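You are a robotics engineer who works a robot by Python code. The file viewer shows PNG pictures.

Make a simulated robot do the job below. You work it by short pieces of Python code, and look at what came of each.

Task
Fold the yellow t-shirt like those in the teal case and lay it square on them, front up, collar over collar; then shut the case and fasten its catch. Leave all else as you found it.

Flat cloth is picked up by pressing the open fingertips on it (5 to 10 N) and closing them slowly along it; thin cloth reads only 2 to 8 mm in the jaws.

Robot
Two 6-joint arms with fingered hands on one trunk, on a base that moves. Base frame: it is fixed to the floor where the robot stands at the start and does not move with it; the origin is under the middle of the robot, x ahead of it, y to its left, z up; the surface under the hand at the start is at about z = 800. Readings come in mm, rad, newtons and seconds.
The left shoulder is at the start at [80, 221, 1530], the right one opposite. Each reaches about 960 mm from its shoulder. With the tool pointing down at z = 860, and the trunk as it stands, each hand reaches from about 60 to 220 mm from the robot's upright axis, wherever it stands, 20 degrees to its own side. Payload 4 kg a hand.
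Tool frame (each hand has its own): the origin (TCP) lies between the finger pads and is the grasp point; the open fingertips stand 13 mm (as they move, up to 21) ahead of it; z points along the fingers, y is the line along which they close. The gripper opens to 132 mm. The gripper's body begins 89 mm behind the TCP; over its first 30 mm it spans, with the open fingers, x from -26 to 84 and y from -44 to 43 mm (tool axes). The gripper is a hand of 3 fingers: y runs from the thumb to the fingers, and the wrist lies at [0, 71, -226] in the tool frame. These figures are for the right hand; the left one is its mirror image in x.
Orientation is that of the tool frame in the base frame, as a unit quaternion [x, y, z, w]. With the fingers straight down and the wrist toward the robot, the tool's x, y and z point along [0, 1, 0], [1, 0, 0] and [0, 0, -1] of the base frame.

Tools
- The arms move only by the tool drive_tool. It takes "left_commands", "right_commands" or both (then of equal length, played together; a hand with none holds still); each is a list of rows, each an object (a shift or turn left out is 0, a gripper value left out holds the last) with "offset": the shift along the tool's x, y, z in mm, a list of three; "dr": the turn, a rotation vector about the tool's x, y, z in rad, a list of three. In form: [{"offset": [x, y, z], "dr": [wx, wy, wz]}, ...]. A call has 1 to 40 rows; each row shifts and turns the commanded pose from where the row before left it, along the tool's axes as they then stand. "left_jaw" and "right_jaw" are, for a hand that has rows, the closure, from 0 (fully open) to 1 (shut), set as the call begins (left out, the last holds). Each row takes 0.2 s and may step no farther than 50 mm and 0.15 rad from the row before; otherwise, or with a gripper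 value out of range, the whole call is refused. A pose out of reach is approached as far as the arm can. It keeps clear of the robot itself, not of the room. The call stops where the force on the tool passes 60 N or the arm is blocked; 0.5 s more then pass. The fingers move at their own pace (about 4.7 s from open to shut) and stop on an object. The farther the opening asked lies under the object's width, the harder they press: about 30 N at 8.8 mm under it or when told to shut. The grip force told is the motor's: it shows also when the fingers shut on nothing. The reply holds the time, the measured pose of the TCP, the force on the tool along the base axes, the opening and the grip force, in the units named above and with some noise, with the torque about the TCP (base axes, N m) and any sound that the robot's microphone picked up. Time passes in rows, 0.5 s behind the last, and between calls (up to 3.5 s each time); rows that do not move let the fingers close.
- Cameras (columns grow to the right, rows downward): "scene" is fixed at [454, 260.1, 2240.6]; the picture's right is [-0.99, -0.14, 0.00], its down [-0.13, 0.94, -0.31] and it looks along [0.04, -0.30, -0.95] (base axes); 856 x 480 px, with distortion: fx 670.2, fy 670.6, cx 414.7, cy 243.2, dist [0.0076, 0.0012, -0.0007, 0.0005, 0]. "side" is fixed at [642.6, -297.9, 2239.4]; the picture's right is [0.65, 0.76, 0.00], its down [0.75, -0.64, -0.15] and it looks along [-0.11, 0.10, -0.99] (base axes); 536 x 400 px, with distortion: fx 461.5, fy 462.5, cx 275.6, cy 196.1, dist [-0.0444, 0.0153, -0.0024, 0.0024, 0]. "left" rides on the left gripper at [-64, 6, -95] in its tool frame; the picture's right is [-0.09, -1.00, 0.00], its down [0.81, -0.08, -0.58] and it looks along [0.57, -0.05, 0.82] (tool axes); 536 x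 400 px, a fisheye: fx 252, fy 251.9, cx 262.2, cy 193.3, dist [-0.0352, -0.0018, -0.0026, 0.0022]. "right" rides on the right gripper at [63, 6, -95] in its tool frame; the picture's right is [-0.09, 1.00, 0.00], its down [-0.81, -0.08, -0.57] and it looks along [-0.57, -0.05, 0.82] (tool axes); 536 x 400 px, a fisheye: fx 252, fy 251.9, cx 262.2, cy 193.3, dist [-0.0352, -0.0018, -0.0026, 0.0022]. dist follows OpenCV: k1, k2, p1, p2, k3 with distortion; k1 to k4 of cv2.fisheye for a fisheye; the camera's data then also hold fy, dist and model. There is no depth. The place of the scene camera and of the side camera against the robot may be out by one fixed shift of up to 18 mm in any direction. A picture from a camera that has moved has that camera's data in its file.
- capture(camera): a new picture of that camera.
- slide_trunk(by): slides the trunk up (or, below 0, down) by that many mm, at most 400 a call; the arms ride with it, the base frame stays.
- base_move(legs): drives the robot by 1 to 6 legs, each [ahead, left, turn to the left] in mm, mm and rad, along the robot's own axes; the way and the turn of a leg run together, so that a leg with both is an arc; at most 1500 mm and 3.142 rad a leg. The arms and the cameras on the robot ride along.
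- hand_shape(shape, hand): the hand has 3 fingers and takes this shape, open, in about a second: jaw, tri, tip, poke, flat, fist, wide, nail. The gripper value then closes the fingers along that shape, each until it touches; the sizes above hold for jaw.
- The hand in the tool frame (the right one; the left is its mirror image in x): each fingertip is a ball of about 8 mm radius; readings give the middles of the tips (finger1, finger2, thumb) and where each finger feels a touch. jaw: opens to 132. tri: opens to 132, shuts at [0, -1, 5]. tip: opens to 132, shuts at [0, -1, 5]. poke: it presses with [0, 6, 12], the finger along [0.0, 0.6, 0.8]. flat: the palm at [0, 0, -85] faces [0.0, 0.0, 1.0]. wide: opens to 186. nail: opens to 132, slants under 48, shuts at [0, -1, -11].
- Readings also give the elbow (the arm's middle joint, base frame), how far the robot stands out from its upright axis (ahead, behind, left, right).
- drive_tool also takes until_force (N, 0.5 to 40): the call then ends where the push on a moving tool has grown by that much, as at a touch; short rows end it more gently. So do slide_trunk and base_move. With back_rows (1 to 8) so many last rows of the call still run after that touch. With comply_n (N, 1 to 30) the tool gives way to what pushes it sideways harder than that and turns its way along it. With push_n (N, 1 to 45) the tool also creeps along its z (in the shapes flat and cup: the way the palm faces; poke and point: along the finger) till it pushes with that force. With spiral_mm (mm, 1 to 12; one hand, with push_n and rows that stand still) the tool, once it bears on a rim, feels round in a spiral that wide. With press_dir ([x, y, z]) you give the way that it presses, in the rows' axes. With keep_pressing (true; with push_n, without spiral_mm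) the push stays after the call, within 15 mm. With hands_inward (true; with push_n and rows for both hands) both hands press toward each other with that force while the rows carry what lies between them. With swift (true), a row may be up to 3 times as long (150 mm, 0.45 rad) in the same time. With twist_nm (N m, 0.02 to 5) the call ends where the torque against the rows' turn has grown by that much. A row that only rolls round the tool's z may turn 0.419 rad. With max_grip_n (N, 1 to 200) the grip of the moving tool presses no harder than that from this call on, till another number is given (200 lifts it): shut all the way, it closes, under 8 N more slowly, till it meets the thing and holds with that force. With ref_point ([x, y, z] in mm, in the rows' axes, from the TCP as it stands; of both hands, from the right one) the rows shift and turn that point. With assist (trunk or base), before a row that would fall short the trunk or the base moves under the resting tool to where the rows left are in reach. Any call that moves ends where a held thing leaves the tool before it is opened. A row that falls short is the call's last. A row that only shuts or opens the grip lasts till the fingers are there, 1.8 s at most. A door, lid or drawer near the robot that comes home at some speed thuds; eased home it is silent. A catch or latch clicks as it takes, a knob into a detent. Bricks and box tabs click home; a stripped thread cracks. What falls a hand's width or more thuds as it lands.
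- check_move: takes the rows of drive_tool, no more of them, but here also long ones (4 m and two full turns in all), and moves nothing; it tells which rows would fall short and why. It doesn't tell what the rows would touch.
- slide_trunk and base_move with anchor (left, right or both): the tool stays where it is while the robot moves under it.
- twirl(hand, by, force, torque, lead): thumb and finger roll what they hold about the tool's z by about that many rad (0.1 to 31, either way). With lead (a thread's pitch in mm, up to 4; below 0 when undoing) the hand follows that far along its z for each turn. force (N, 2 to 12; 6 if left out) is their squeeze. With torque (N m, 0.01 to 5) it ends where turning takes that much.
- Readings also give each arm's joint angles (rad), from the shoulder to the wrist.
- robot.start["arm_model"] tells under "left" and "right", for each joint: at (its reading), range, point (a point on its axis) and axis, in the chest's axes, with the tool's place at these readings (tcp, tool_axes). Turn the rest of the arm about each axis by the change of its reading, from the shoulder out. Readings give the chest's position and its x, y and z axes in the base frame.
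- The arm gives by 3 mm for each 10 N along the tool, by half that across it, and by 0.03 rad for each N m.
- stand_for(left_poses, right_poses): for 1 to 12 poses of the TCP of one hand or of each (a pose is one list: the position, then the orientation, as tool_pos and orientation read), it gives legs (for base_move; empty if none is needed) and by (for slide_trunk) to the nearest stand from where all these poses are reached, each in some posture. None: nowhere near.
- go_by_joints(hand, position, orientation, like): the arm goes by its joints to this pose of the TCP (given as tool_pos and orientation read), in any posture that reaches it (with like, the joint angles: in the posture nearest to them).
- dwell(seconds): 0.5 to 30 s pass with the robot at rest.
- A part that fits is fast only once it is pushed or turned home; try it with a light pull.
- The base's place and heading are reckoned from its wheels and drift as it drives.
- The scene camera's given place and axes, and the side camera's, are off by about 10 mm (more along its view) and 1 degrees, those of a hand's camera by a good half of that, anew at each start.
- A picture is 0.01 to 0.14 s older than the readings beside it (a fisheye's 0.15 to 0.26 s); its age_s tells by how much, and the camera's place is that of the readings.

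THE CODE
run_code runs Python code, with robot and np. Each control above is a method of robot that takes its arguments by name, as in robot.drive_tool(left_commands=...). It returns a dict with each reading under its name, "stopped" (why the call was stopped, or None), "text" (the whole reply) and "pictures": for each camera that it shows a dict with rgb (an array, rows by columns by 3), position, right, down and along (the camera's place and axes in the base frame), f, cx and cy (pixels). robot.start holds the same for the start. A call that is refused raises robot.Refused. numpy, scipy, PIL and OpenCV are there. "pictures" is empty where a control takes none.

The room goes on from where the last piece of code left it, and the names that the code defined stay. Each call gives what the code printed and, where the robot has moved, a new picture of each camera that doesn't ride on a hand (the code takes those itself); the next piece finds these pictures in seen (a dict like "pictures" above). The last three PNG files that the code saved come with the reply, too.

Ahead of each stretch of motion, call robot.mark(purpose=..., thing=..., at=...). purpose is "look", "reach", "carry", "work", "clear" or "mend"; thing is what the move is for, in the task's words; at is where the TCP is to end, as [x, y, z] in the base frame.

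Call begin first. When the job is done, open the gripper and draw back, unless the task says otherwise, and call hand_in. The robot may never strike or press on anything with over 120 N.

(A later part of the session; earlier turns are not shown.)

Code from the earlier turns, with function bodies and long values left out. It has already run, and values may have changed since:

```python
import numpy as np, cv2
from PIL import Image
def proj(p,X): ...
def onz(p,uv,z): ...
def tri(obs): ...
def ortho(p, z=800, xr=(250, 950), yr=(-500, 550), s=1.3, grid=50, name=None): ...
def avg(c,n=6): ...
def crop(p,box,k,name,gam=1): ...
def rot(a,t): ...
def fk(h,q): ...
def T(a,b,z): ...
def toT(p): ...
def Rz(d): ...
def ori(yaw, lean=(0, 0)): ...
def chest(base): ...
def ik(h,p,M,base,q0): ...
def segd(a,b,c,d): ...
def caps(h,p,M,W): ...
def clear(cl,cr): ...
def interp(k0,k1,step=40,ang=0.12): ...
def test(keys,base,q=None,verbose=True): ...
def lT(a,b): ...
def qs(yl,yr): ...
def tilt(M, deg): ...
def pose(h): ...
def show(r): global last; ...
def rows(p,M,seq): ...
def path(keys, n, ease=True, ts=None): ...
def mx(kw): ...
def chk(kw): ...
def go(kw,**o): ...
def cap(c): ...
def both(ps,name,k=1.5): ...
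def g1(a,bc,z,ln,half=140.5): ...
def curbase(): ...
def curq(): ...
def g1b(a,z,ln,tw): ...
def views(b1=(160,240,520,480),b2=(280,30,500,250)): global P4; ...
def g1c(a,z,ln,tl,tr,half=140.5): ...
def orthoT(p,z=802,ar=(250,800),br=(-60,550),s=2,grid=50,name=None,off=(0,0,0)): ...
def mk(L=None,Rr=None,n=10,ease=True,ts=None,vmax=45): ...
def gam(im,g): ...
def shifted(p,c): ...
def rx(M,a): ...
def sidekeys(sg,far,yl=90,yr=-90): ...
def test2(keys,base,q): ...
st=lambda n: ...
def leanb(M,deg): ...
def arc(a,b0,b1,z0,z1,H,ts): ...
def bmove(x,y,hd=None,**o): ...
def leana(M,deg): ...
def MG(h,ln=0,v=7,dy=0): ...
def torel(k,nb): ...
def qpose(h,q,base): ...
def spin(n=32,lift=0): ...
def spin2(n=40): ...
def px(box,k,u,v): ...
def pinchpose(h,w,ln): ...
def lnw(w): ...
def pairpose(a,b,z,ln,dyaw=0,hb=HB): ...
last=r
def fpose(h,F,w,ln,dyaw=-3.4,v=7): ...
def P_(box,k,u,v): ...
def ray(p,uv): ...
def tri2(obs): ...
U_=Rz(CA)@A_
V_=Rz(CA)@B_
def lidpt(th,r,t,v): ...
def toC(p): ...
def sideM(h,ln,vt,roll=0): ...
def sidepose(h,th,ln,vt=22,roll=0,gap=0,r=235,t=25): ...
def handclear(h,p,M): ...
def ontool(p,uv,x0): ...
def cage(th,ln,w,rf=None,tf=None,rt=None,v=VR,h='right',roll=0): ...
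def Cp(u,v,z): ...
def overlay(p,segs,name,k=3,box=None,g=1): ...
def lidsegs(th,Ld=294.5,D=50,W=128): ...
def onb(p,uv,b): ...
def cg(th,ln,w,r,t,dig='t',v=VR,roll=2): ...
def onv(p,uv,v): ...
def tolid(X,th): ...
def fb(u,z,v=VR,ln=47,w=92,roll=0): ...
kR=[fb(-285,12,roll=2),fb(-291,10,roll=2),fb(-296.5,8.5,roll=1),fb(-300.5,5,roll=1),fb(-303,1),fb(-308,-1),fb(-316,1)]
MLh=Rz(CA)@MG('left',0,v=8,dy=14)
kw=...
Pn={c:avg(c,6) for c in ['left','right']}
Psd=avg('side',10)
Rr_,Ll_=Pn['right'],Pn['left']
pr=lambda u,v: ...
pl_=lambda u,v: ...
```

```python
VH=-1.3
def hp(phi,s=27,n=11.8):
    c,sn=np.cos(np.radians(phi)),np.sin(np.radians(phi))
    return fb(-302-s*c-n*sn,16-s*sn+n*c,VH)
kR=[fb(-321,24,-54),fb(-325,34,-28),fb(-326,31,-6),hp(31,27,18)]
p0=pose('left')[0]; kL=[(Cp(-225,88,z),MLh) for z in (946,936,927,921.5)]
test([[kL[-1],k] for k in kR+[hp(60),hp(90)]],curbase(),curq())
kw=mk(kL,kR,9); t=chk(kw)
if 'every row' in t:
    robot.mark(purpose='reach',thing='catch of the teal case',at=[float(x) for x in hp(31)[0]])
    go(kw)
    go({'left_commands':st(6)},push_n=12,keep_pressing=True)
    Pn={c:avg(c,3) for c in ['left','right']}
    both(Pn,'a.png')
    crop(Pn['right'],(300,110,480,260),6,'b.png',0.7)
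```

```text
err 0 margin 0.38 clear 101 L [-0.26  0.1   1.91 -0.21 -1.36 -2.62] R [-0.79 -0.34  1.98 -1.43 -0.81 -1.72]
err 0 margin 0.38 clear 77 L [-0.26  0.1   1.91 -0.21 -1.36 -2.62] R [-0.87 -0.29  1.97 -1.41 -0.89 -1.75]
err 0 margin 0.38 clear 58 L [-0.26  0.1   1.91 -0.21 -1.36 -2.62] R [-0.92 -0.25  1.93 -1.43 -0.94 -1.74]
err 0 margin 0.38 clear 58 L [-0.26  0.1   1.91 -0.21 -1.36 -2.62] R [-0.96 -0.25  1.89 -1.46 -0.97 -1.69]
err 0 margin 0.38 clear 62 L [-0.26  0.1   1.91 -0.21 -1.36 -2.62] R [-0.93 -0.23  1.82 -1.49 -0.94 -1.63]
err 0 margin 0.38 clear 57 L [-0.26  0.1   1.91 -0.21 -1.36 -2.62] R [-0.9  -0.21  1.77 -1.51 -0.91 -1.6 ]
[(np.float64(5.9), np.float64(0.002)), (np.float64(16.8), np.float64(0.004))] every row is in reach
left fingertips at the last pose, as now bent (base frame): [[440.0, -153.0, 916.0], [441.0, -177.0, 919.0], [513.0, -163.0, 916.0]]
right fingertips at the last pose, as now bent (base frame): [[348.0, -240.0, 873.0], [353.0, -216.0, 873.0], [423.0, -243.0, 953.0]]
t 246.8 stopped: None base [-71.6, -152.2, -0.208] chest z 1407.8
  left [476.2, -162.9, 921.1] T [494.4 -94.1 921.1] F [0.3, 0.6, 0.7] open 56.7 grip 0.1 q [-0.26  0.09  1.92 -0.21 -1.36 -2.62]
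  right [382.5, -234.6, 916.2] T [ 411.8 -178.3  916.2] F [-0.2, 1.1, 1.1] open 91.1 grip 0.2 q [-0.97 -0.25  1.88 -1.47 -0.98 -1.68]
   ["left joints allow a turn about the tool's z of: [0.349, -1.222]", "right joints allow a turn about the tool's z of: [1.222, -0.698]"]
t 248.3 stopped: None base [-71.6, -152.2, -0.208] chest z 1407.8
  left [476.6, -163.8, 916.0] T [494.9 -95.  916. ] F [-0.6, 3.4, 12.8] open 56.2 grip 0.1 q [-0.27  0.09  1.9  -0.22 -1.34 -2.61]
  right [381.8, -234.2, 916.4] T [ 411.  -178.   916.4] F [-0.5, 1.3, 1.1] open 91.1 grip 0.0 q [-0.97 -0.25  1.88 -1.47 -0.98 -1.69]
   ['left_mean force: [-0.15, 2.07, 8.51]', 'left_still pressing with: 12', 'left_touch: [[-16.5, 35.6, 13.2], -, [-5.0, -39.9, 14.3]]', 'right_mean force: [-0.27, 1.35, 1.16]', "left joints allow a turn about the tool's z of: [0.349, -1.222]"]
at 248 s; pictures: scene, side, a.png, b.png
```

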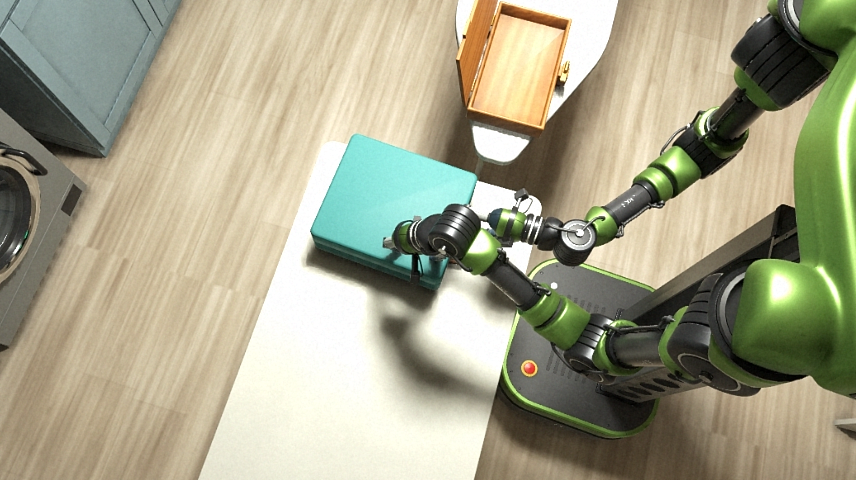

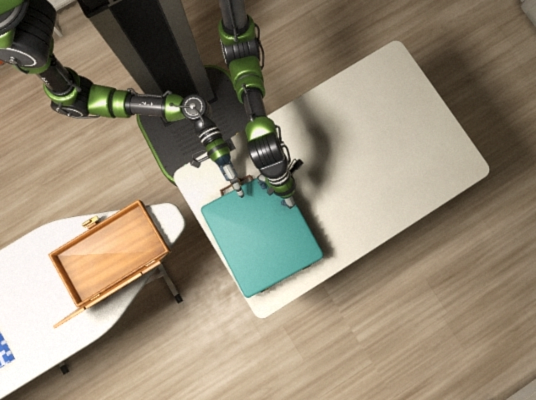

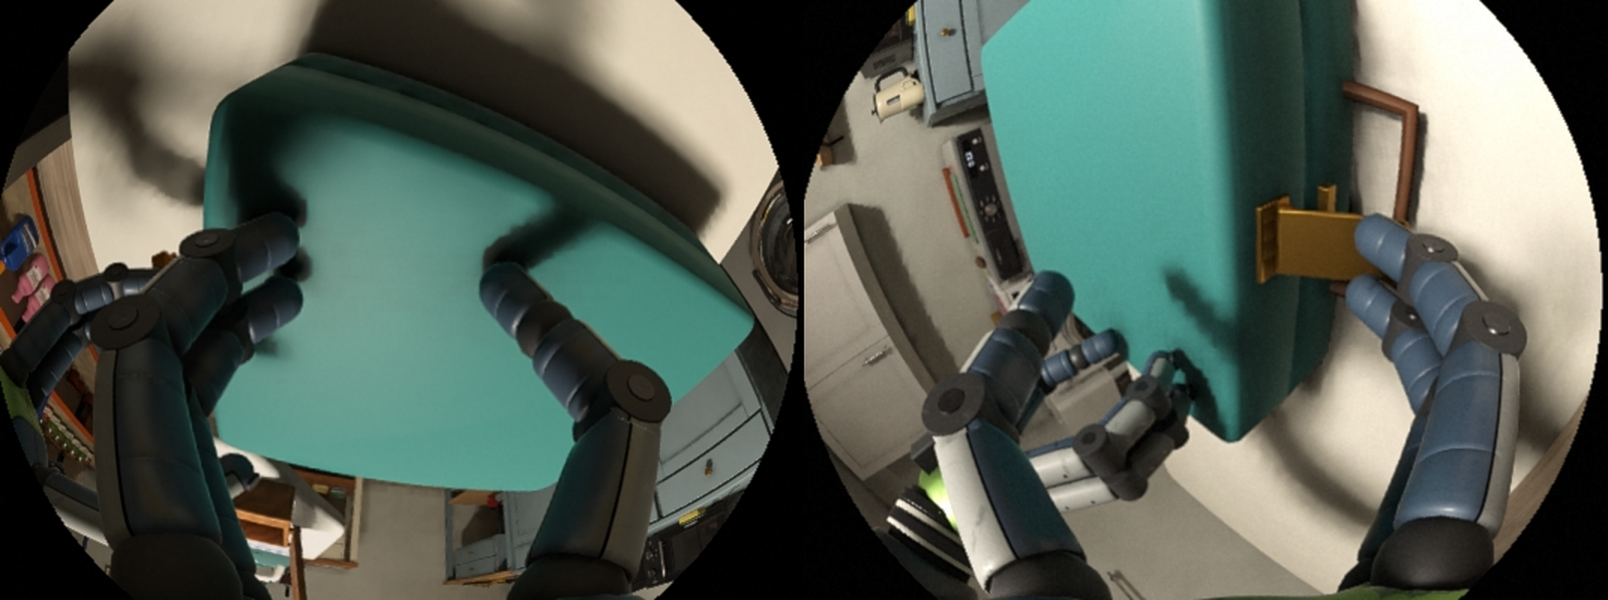

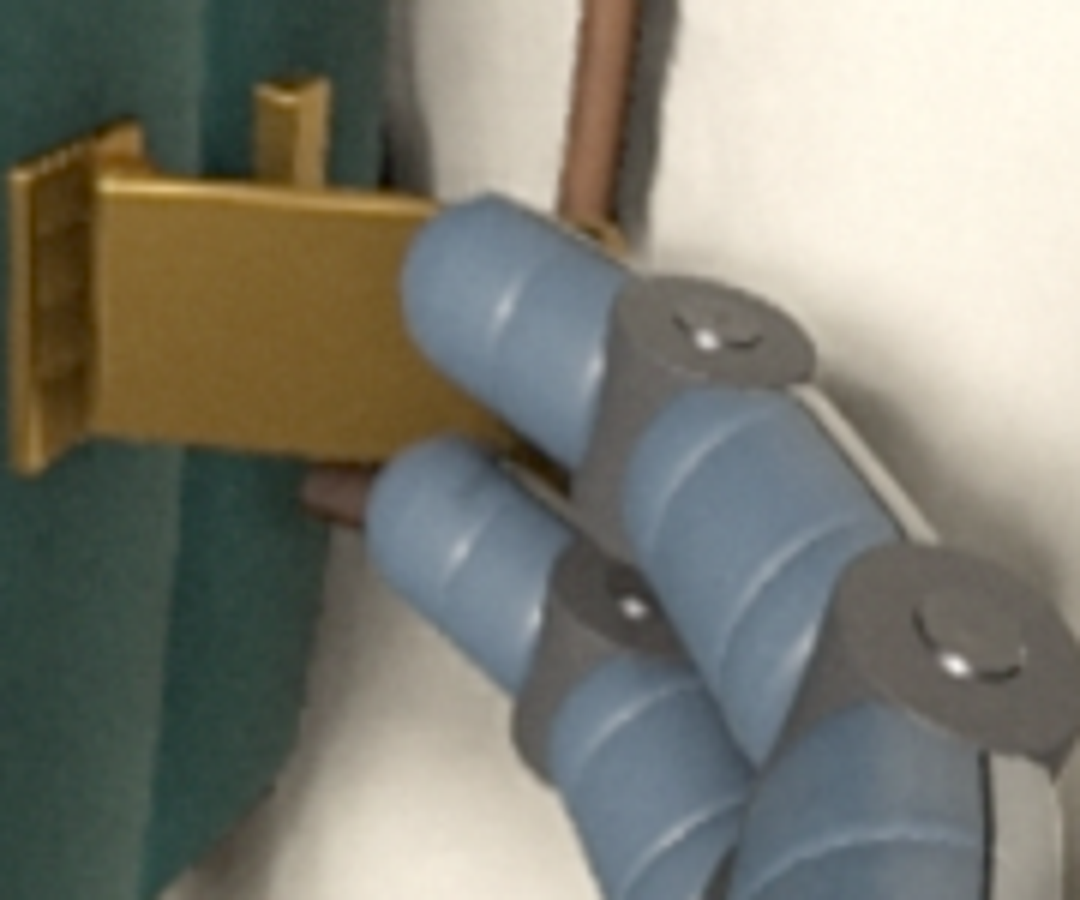

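```python
ks=[hp(f) for f in (31,39,47,55,63,70,76,81,85,88,90)]+[hp(90,27,11.8-d) for d in (1.5,3,4.5,6)]
kw={'right_commands':rows(*pose('right'),ks)}; t=chk(kw)
if 'every row' in t:
    robot.mark(purpose='work',thing='catch of the teal case',at=[float(x) for x in hp(90)[0]])
    go(kw,until_force=12)
    p,M=pose('right'); print([np.round(toC(p+M@np.array(f)),1) for f in last['right_fingertips']])
    Pn={c:avg(c,4) for c in ['left','right']}
    both(Pn,'a.png')
    crop(Pn['right'],(280,100,460,250),6,'b.png',0.7)
```

```text
[(np.float64(6.9), np.float64(0.008))] every row is in reach
right fingertips at the last pose, as now bent (base frame): [[375.0, -245.0, 845.0], [380.0, -222.0, 845.0], [450.0, -249.0, 925.0]]
t 252.5 stopped: None base [-71.6, -152.2, -0.208] chest z 1407.8
  left [476.3, -163.7, 916.3] T [494.6 -94.9 916.3] F [-0.1, 2.6, 11.4] open 55.9 grip 0.2 q [-0.27  0.09  1.9  -0.22 -1.34 -2.61]
  right [409.8, -240.8, 887.9] T [ 439.7 -180.6  887.9] F [-4.0, 2.7, 1.7] open 91.4 grip 0.0 q [-0.89 -0.2   1.76 -1.5  -0.89 -1.6 ]
   ['left_still pressing with: 12', 'left_touch: [[-15.3, 35.8, 14.4], -, [-5.0, -41.7, 13.7]]', 'right_touch: [[11.4, 51.0, 10.3], [-10.7, 50.9, 9.4], -]', "right joints allow a turn about the tool's z of: [1.396, -0.698]", 'heard: click']
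[array([-308. ,  -13.5,  -12.2]), array([-307.9,   10.1,  -11.7]), array([-233.4,   -2.2,   69.3])]
at 253 s; pictures: scene, side, a.png, b.png
```

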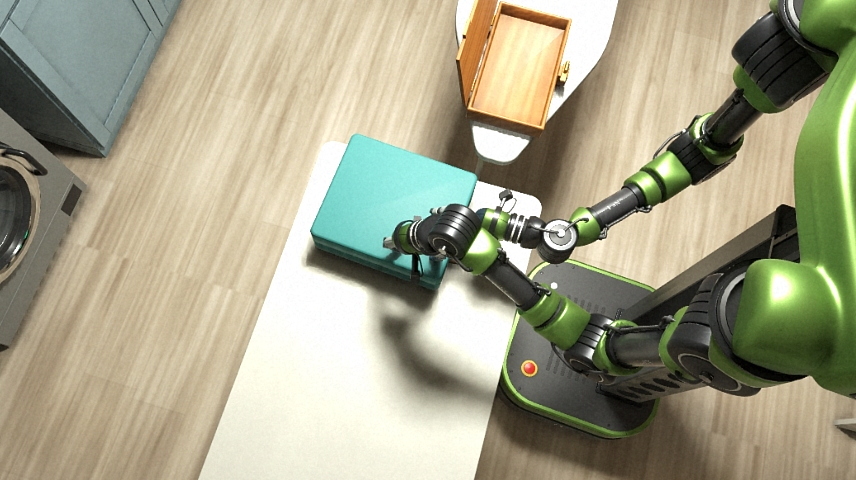

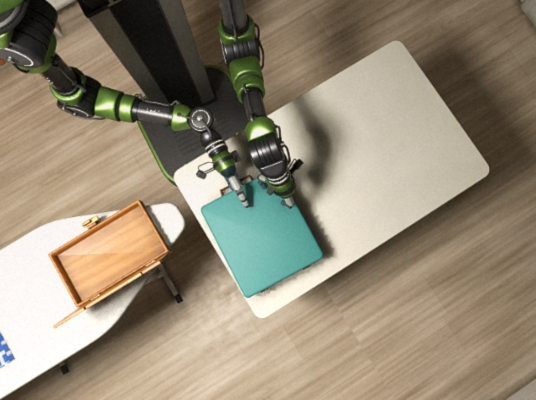

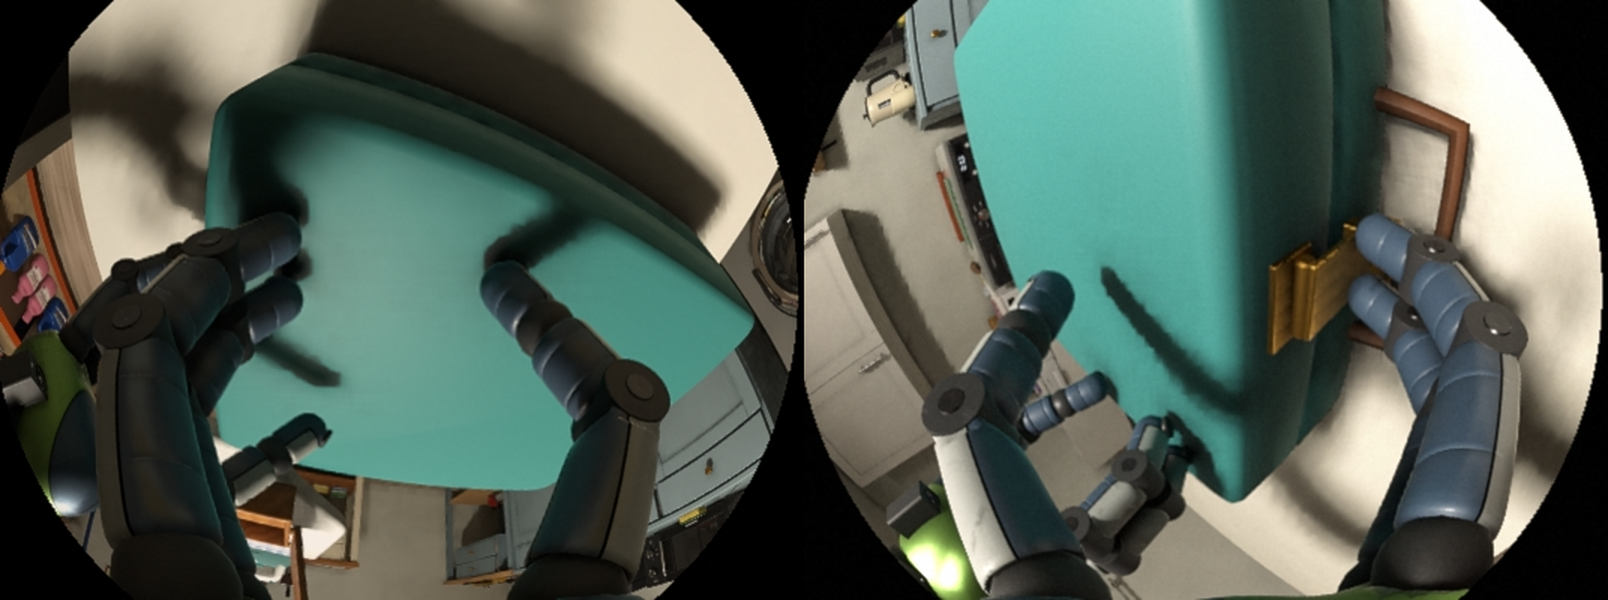

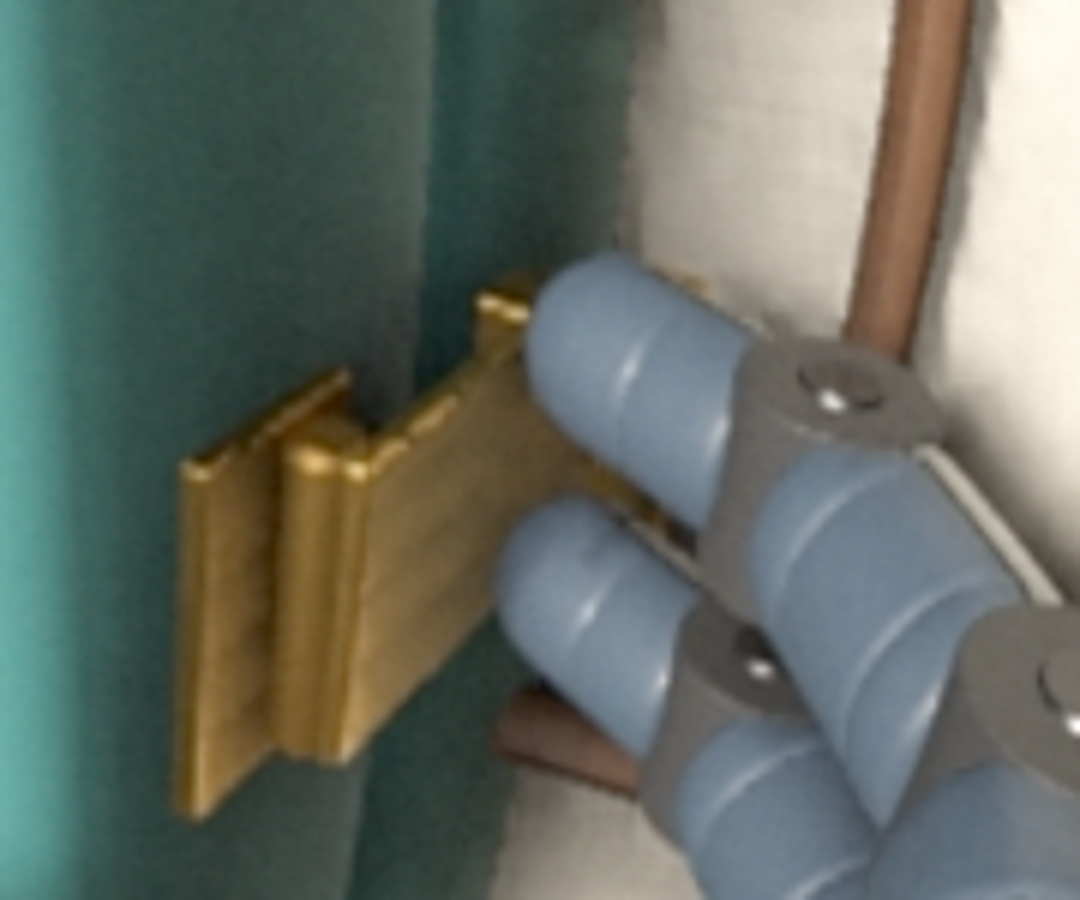

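```python
pr=lambda u,v:P_((280,100),6,u,v)
for nm,uv,v0 in [('plate top R',(365,468),-14),('plate mid R',(455,400),-14),('plate R2',(520,350),-14),('mount top R',(200,468),-15),('mount bot R',(347,375),-15),('plate top L',(348,755),11.5),('plate mid L',(497,605),11.5),('mount top L',(200,815),12.5),('keeper',(520,310),-14),('lip',(700,280),-14)]:
    print(nm,np.round(toC(onv(Pn['right'],pr(*uv),v0)),1))
```

```text
plate top R [-306.4  -14.    19.4]
plate mid R [-306.7  -14.     7.5]
plate R2 [-307.   -14.    -2.8]
mount top R [-299.   -15.    27.5]
mount bot R [-299.8  -15.    11.1]
plate top L [-307.    11.5   18.1]
plate mid L [-307.1   11.5   -5.8]
mount top L [-301.6   12.5   29.4]
keeper [-303.9  -14.    -9.1]
lip [-313.7  -14.   -26.3]
at 253 s; pictures: none, as the robot has not moved
```

```python
kR=[fb(-322,-7,VH-2),fb(-345,15,-22),fb(-362,40,-50)]
pl,Ml=pose('left')
kL=[(pl+np.array([0,0,14]),Ml),(pl+np.array([0,0,40])+8*V_,Ml),(pl+np.array([0,0,65])+25*V_-10*U_,Ml)]
kw=mk(kL,kR,7); t=chk(kw)
if 'every row' in t:
    robot.mark(purpose='clear',thing='teal case',at=[float(x) for x in kR[-1][0]])
    go(kw)
    Pn={c:avg(c,8) for c in ['left','right']}
    both(Pn,'a.png')
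    u,v=np.array(proj(Pn['right'],Cp(-303,0,850))).ravel(); u=int(u);v=int(v)
    crop(Pn['right'],(u-45,v-40,u+45,v+40),11,'b.png',0.7)
```

```text
[(np.float64(15.3), np.float64(0.0)), (np.float64(21.0), np.float64(0.003))] every row is in reach
left fingertips at the last pose, as now bent (base frame): [[436.0, -128.0, 971.0], [437.0, -152.0, 974.0], [509.0, -138.0, 971.0]]
right fingertips at the last pose, as now bent (base frame): [[310.0, -281.0, 895.0], [315.0, -257.0, 895.0], [385.0, -285.0, 976.0]]
t 255.1 stopped: None base [-71.6, -152.2, -0.208] chest z 1407.8
  left [472.6, -137.7, 976.0] T [487.3 -69.7 976. ] F [-0.1, -0.2, -0.2] open 56.9 grip 0.2 q [-0.21  0.12  2.06 -0.17 -1.52 -2.7 ]
  right [345.8, -276.2, 938.4] T [ 381.3 -224.7  938.4] F [0.0, 1.8, 0.7] open 92.3 grip 0.1 q [-0.95 -0.4   2.06 -1.44 -0.97 -1.72]
   ["left joints allow a turn about the tool's z of: [0.175, -0.873]", "right joints allow a turn about the tool's z of: [1.745, -0.698]"]
at 255 s; pictures: scene, side, a.png, b.png
```

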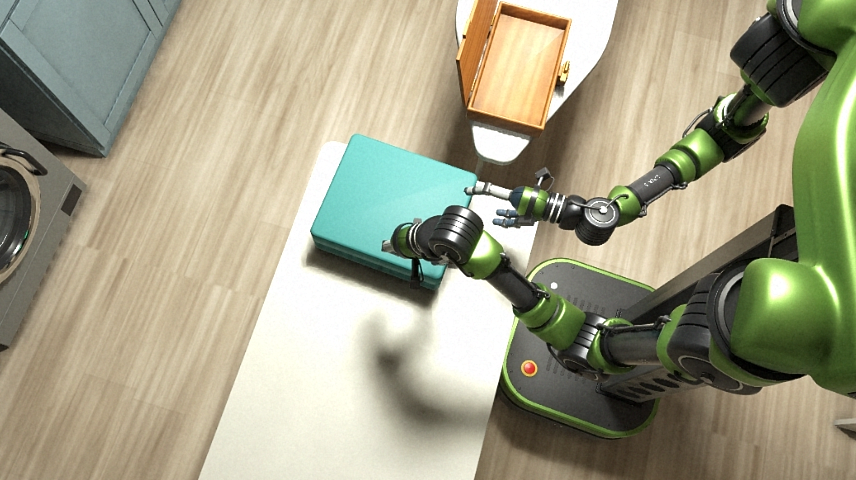

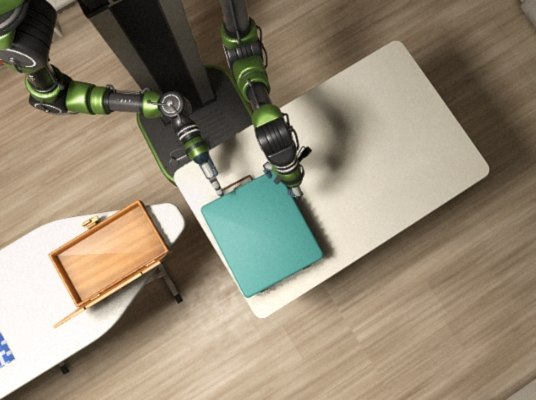

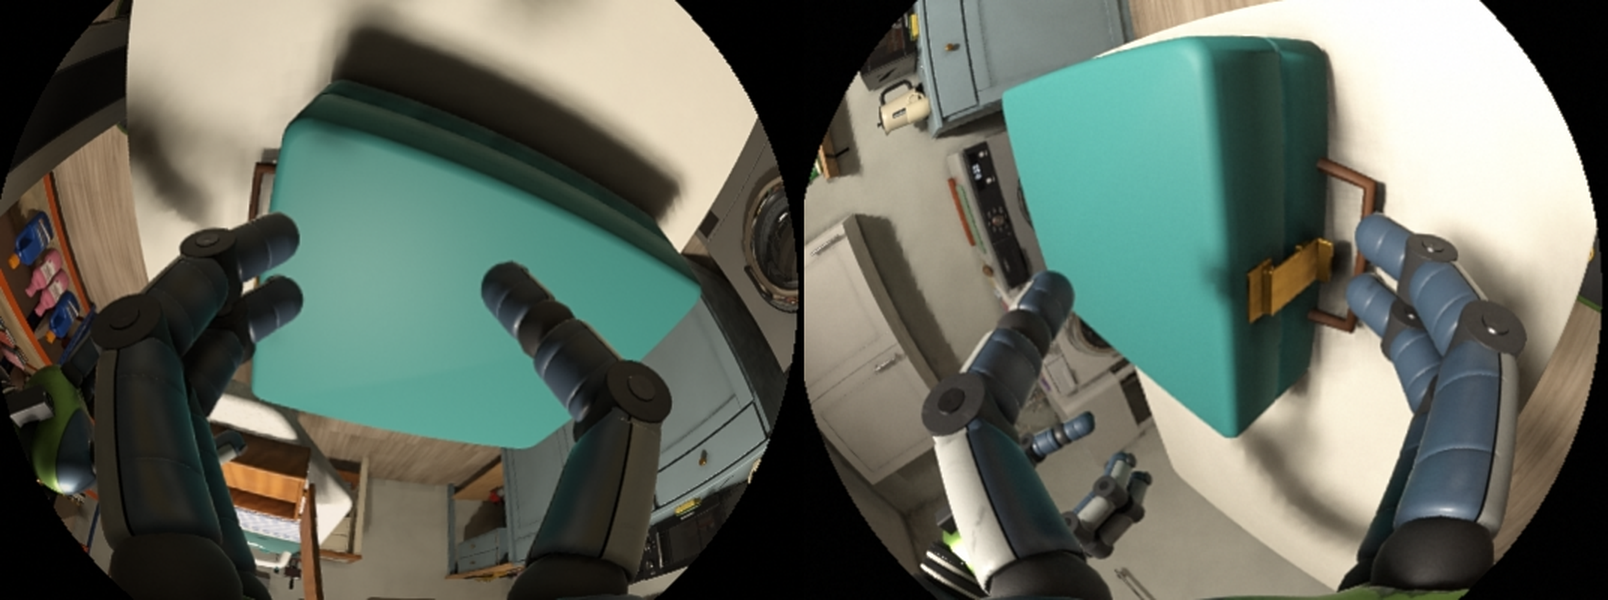

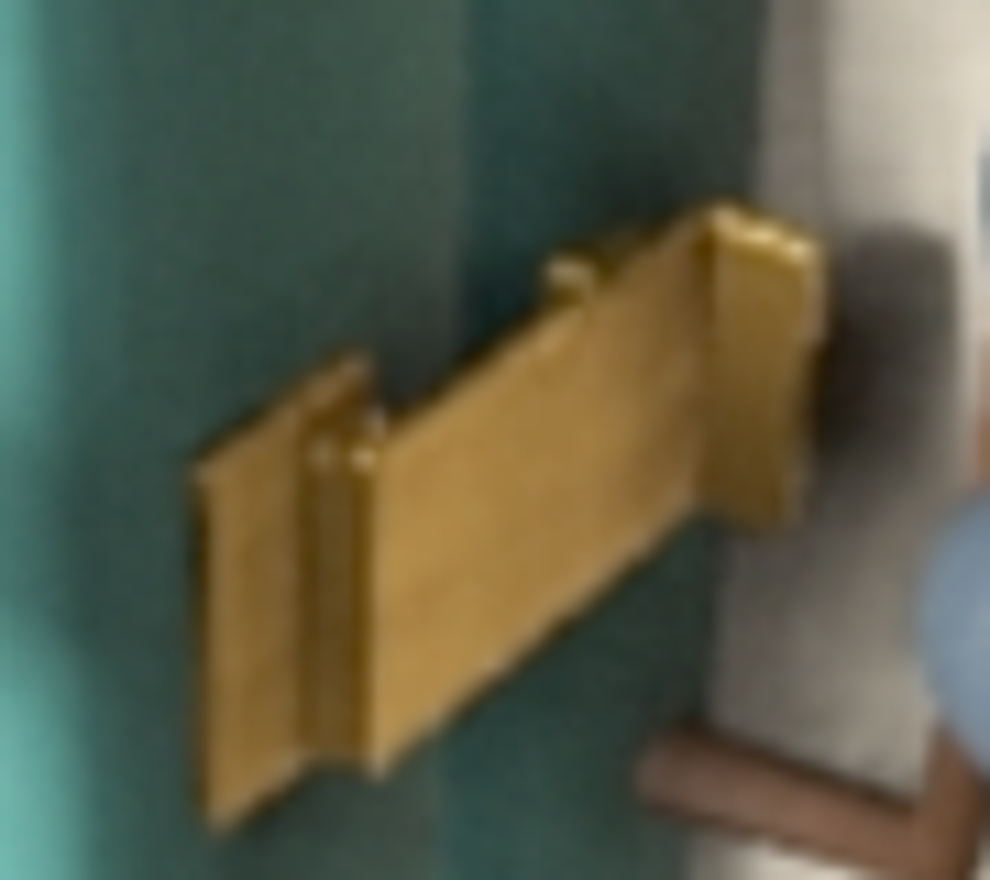

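```python
pl,Ml=pose('left'); prr,Mr=pose('right')
kL=[(T(475,25,1050),MG('left',8,v=8,dy=18))]
kR=[(T(385,-255,1030),sideM('right',42,0,0))]
test([[kL[0],kR[0]]],curbase(),curq())
kw=mk(kL,kR,13); t=chk(kw)
if 'every row' in t:
    robot.mark(purpose='clear',thing='teal case',at=[float(x) for x in kR[-1][0]])
    go(kw,left_jaw=0,right_jaw=0)
    Pn={c:avg(c,6) for c in ['left','right','scene','side']}
    both(Pn,'a.png')
    s0=robot.start['pictures']
    Image.fromarray(np.hstack([s0['side']['rgb'],Pn['side']['rgb']]).astype(np.uint8)).resize((1608,600),Image.LANCZOS).save('b.png')
    Image.fromarray(np.vstack([s0['scene']['rgb'],Pn['scene']['rgb']]).astype(np.uint8)).save('c.png')
```

```text
err 0 margin 0.18 clear 176 L [ 0.01  0.09  2.31 -0.13 -1.61 -2.77] R [-0.8  -0.39  2.38 -1.05 -0.96 -2.22]
[(np.float64(13.9), np.float64(0.023)), (np.float64(11.1), np.float64(0.01))] every row is in reach
left fingertips at the last pose, as now bent (base frame): [[437.0, -38.0, 1039.0], [440.0, -61.0, 1044.0], [511.0, -37.0, 1049.0]]
right fingertips at the last pose, as now bent (base frame): [[306.0, -310.0, 990.0], [312.0, -287.0, 989.0], [388.0, -315.0, 1064.0]]
t 258.0 stopped: None base [-71.6, -152.2, -0.208] chest z 1407.8
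  left [473.1, -42.2, 1049.4] T [ 474.3   24.9 1049.4] F [0.5, -0.3, -0.2] open 132.0 grip 0.0 q [ 0.01  0.08  2.33 -0.13 -1.6  -2.78]
  right [345.2, -306.2, 1029.7] T [ 384.9 -254.5 1029.7] F [0.0, 1.3, 0.1] open 131.7 grip 0.0 q [-0.82 -0.4   2.38 -1.08 -0.97 -2.19]
   ["left joints allow a turn about the tool's z of: [0.175, -0.873]", "right joints allow a turn about the tool's z of: [1.396, -0.524]"]
at 258 s; pictures: scene, side, a.png, b.png, c.png
```

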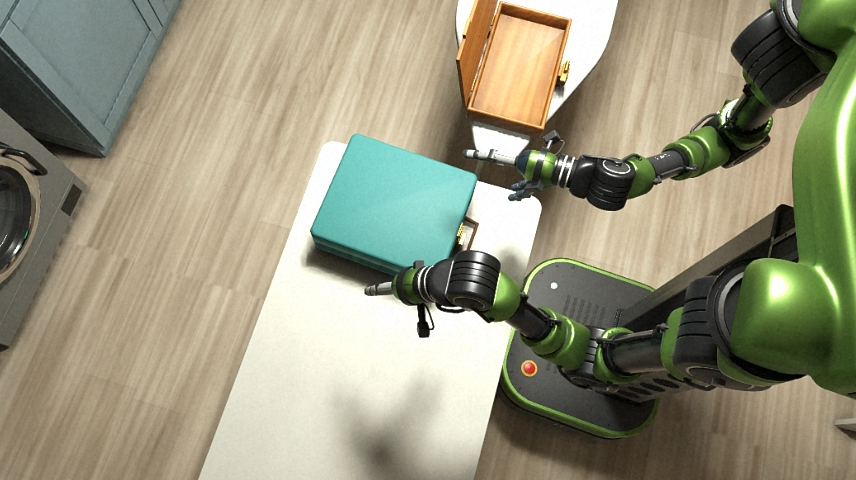

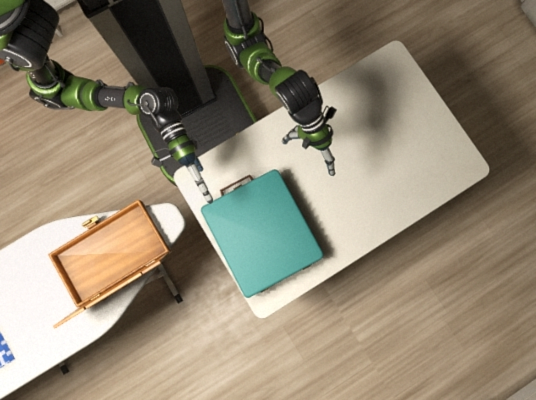

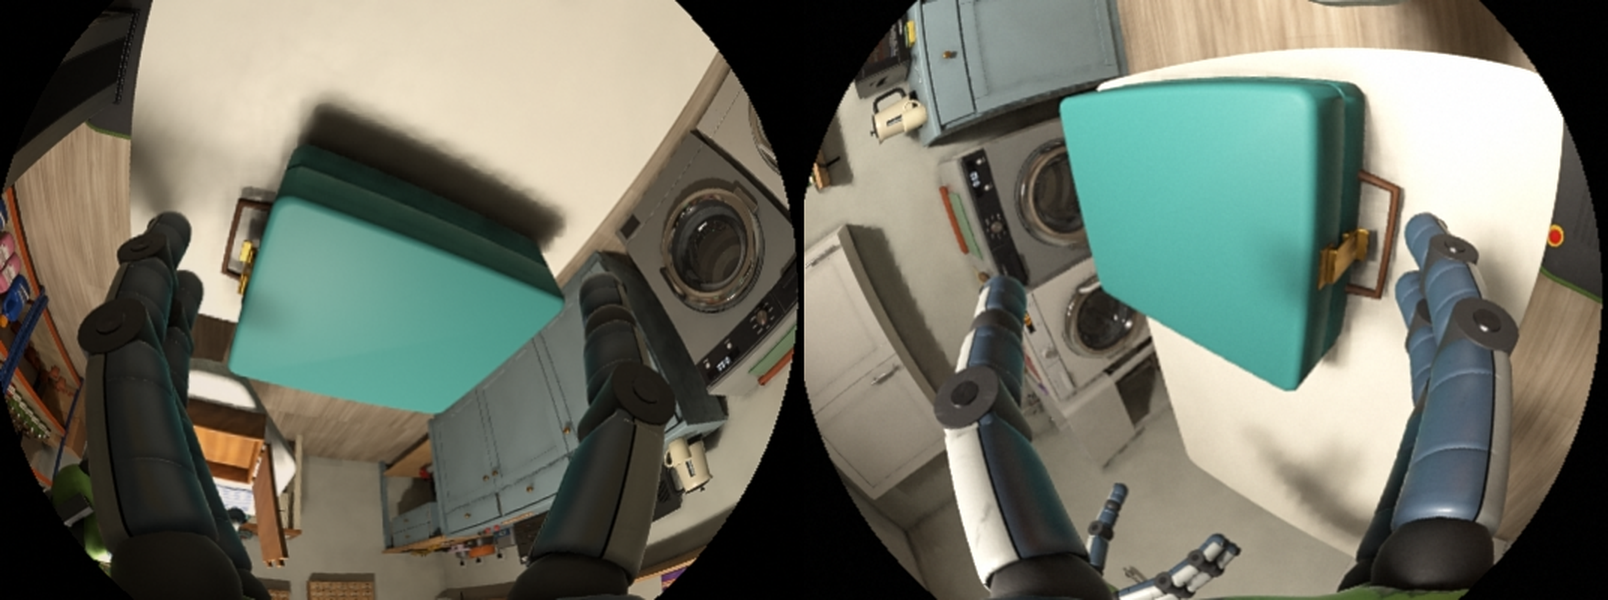

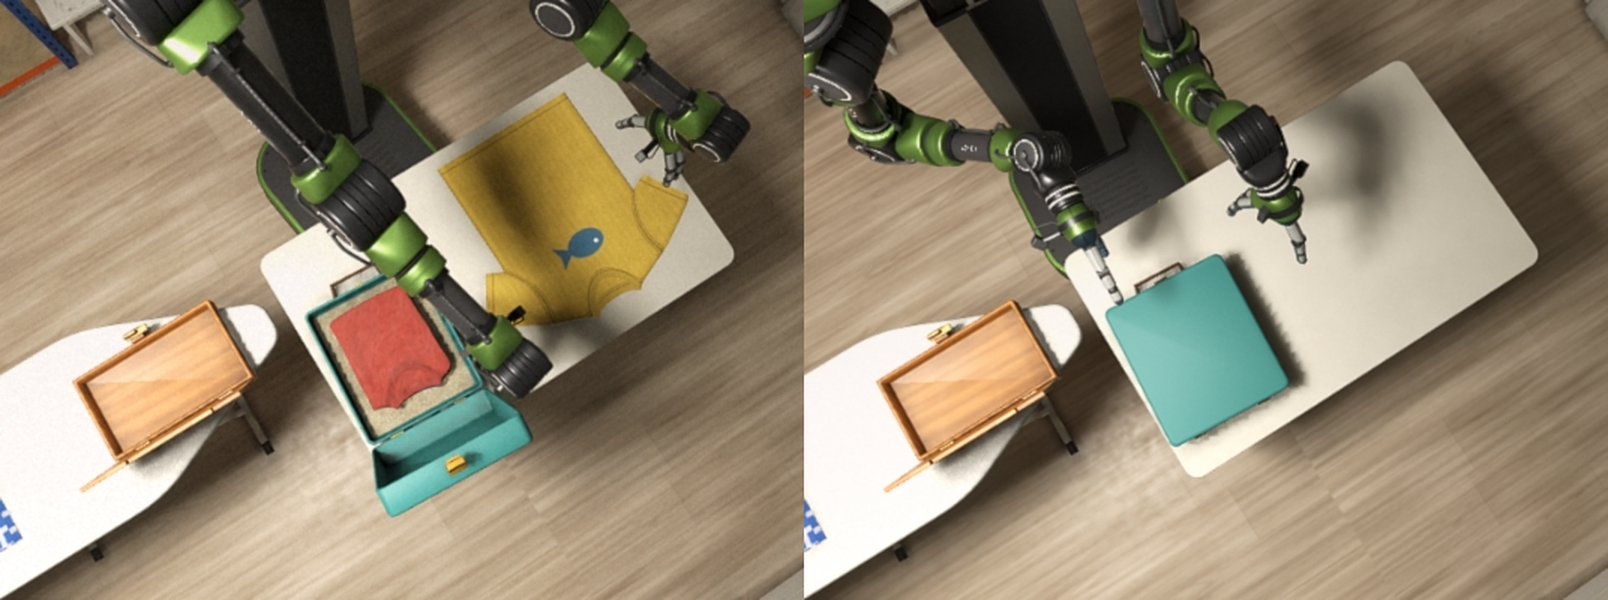

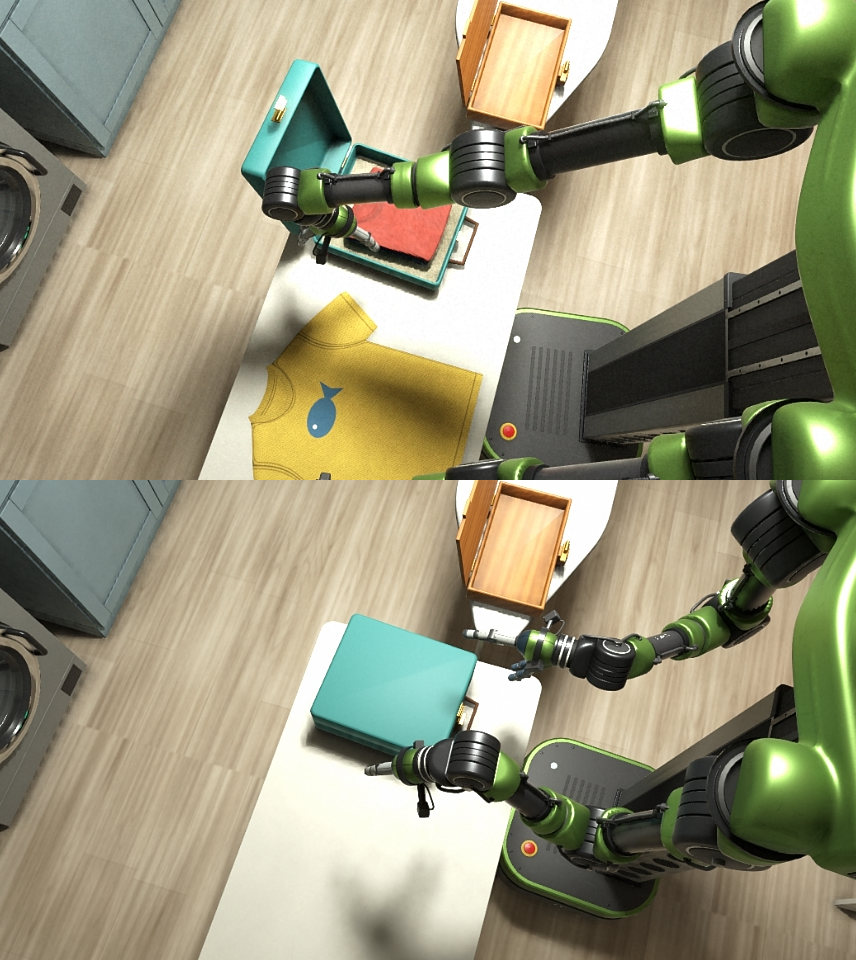

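Request:
hand_in()

```text
Handed in.
```

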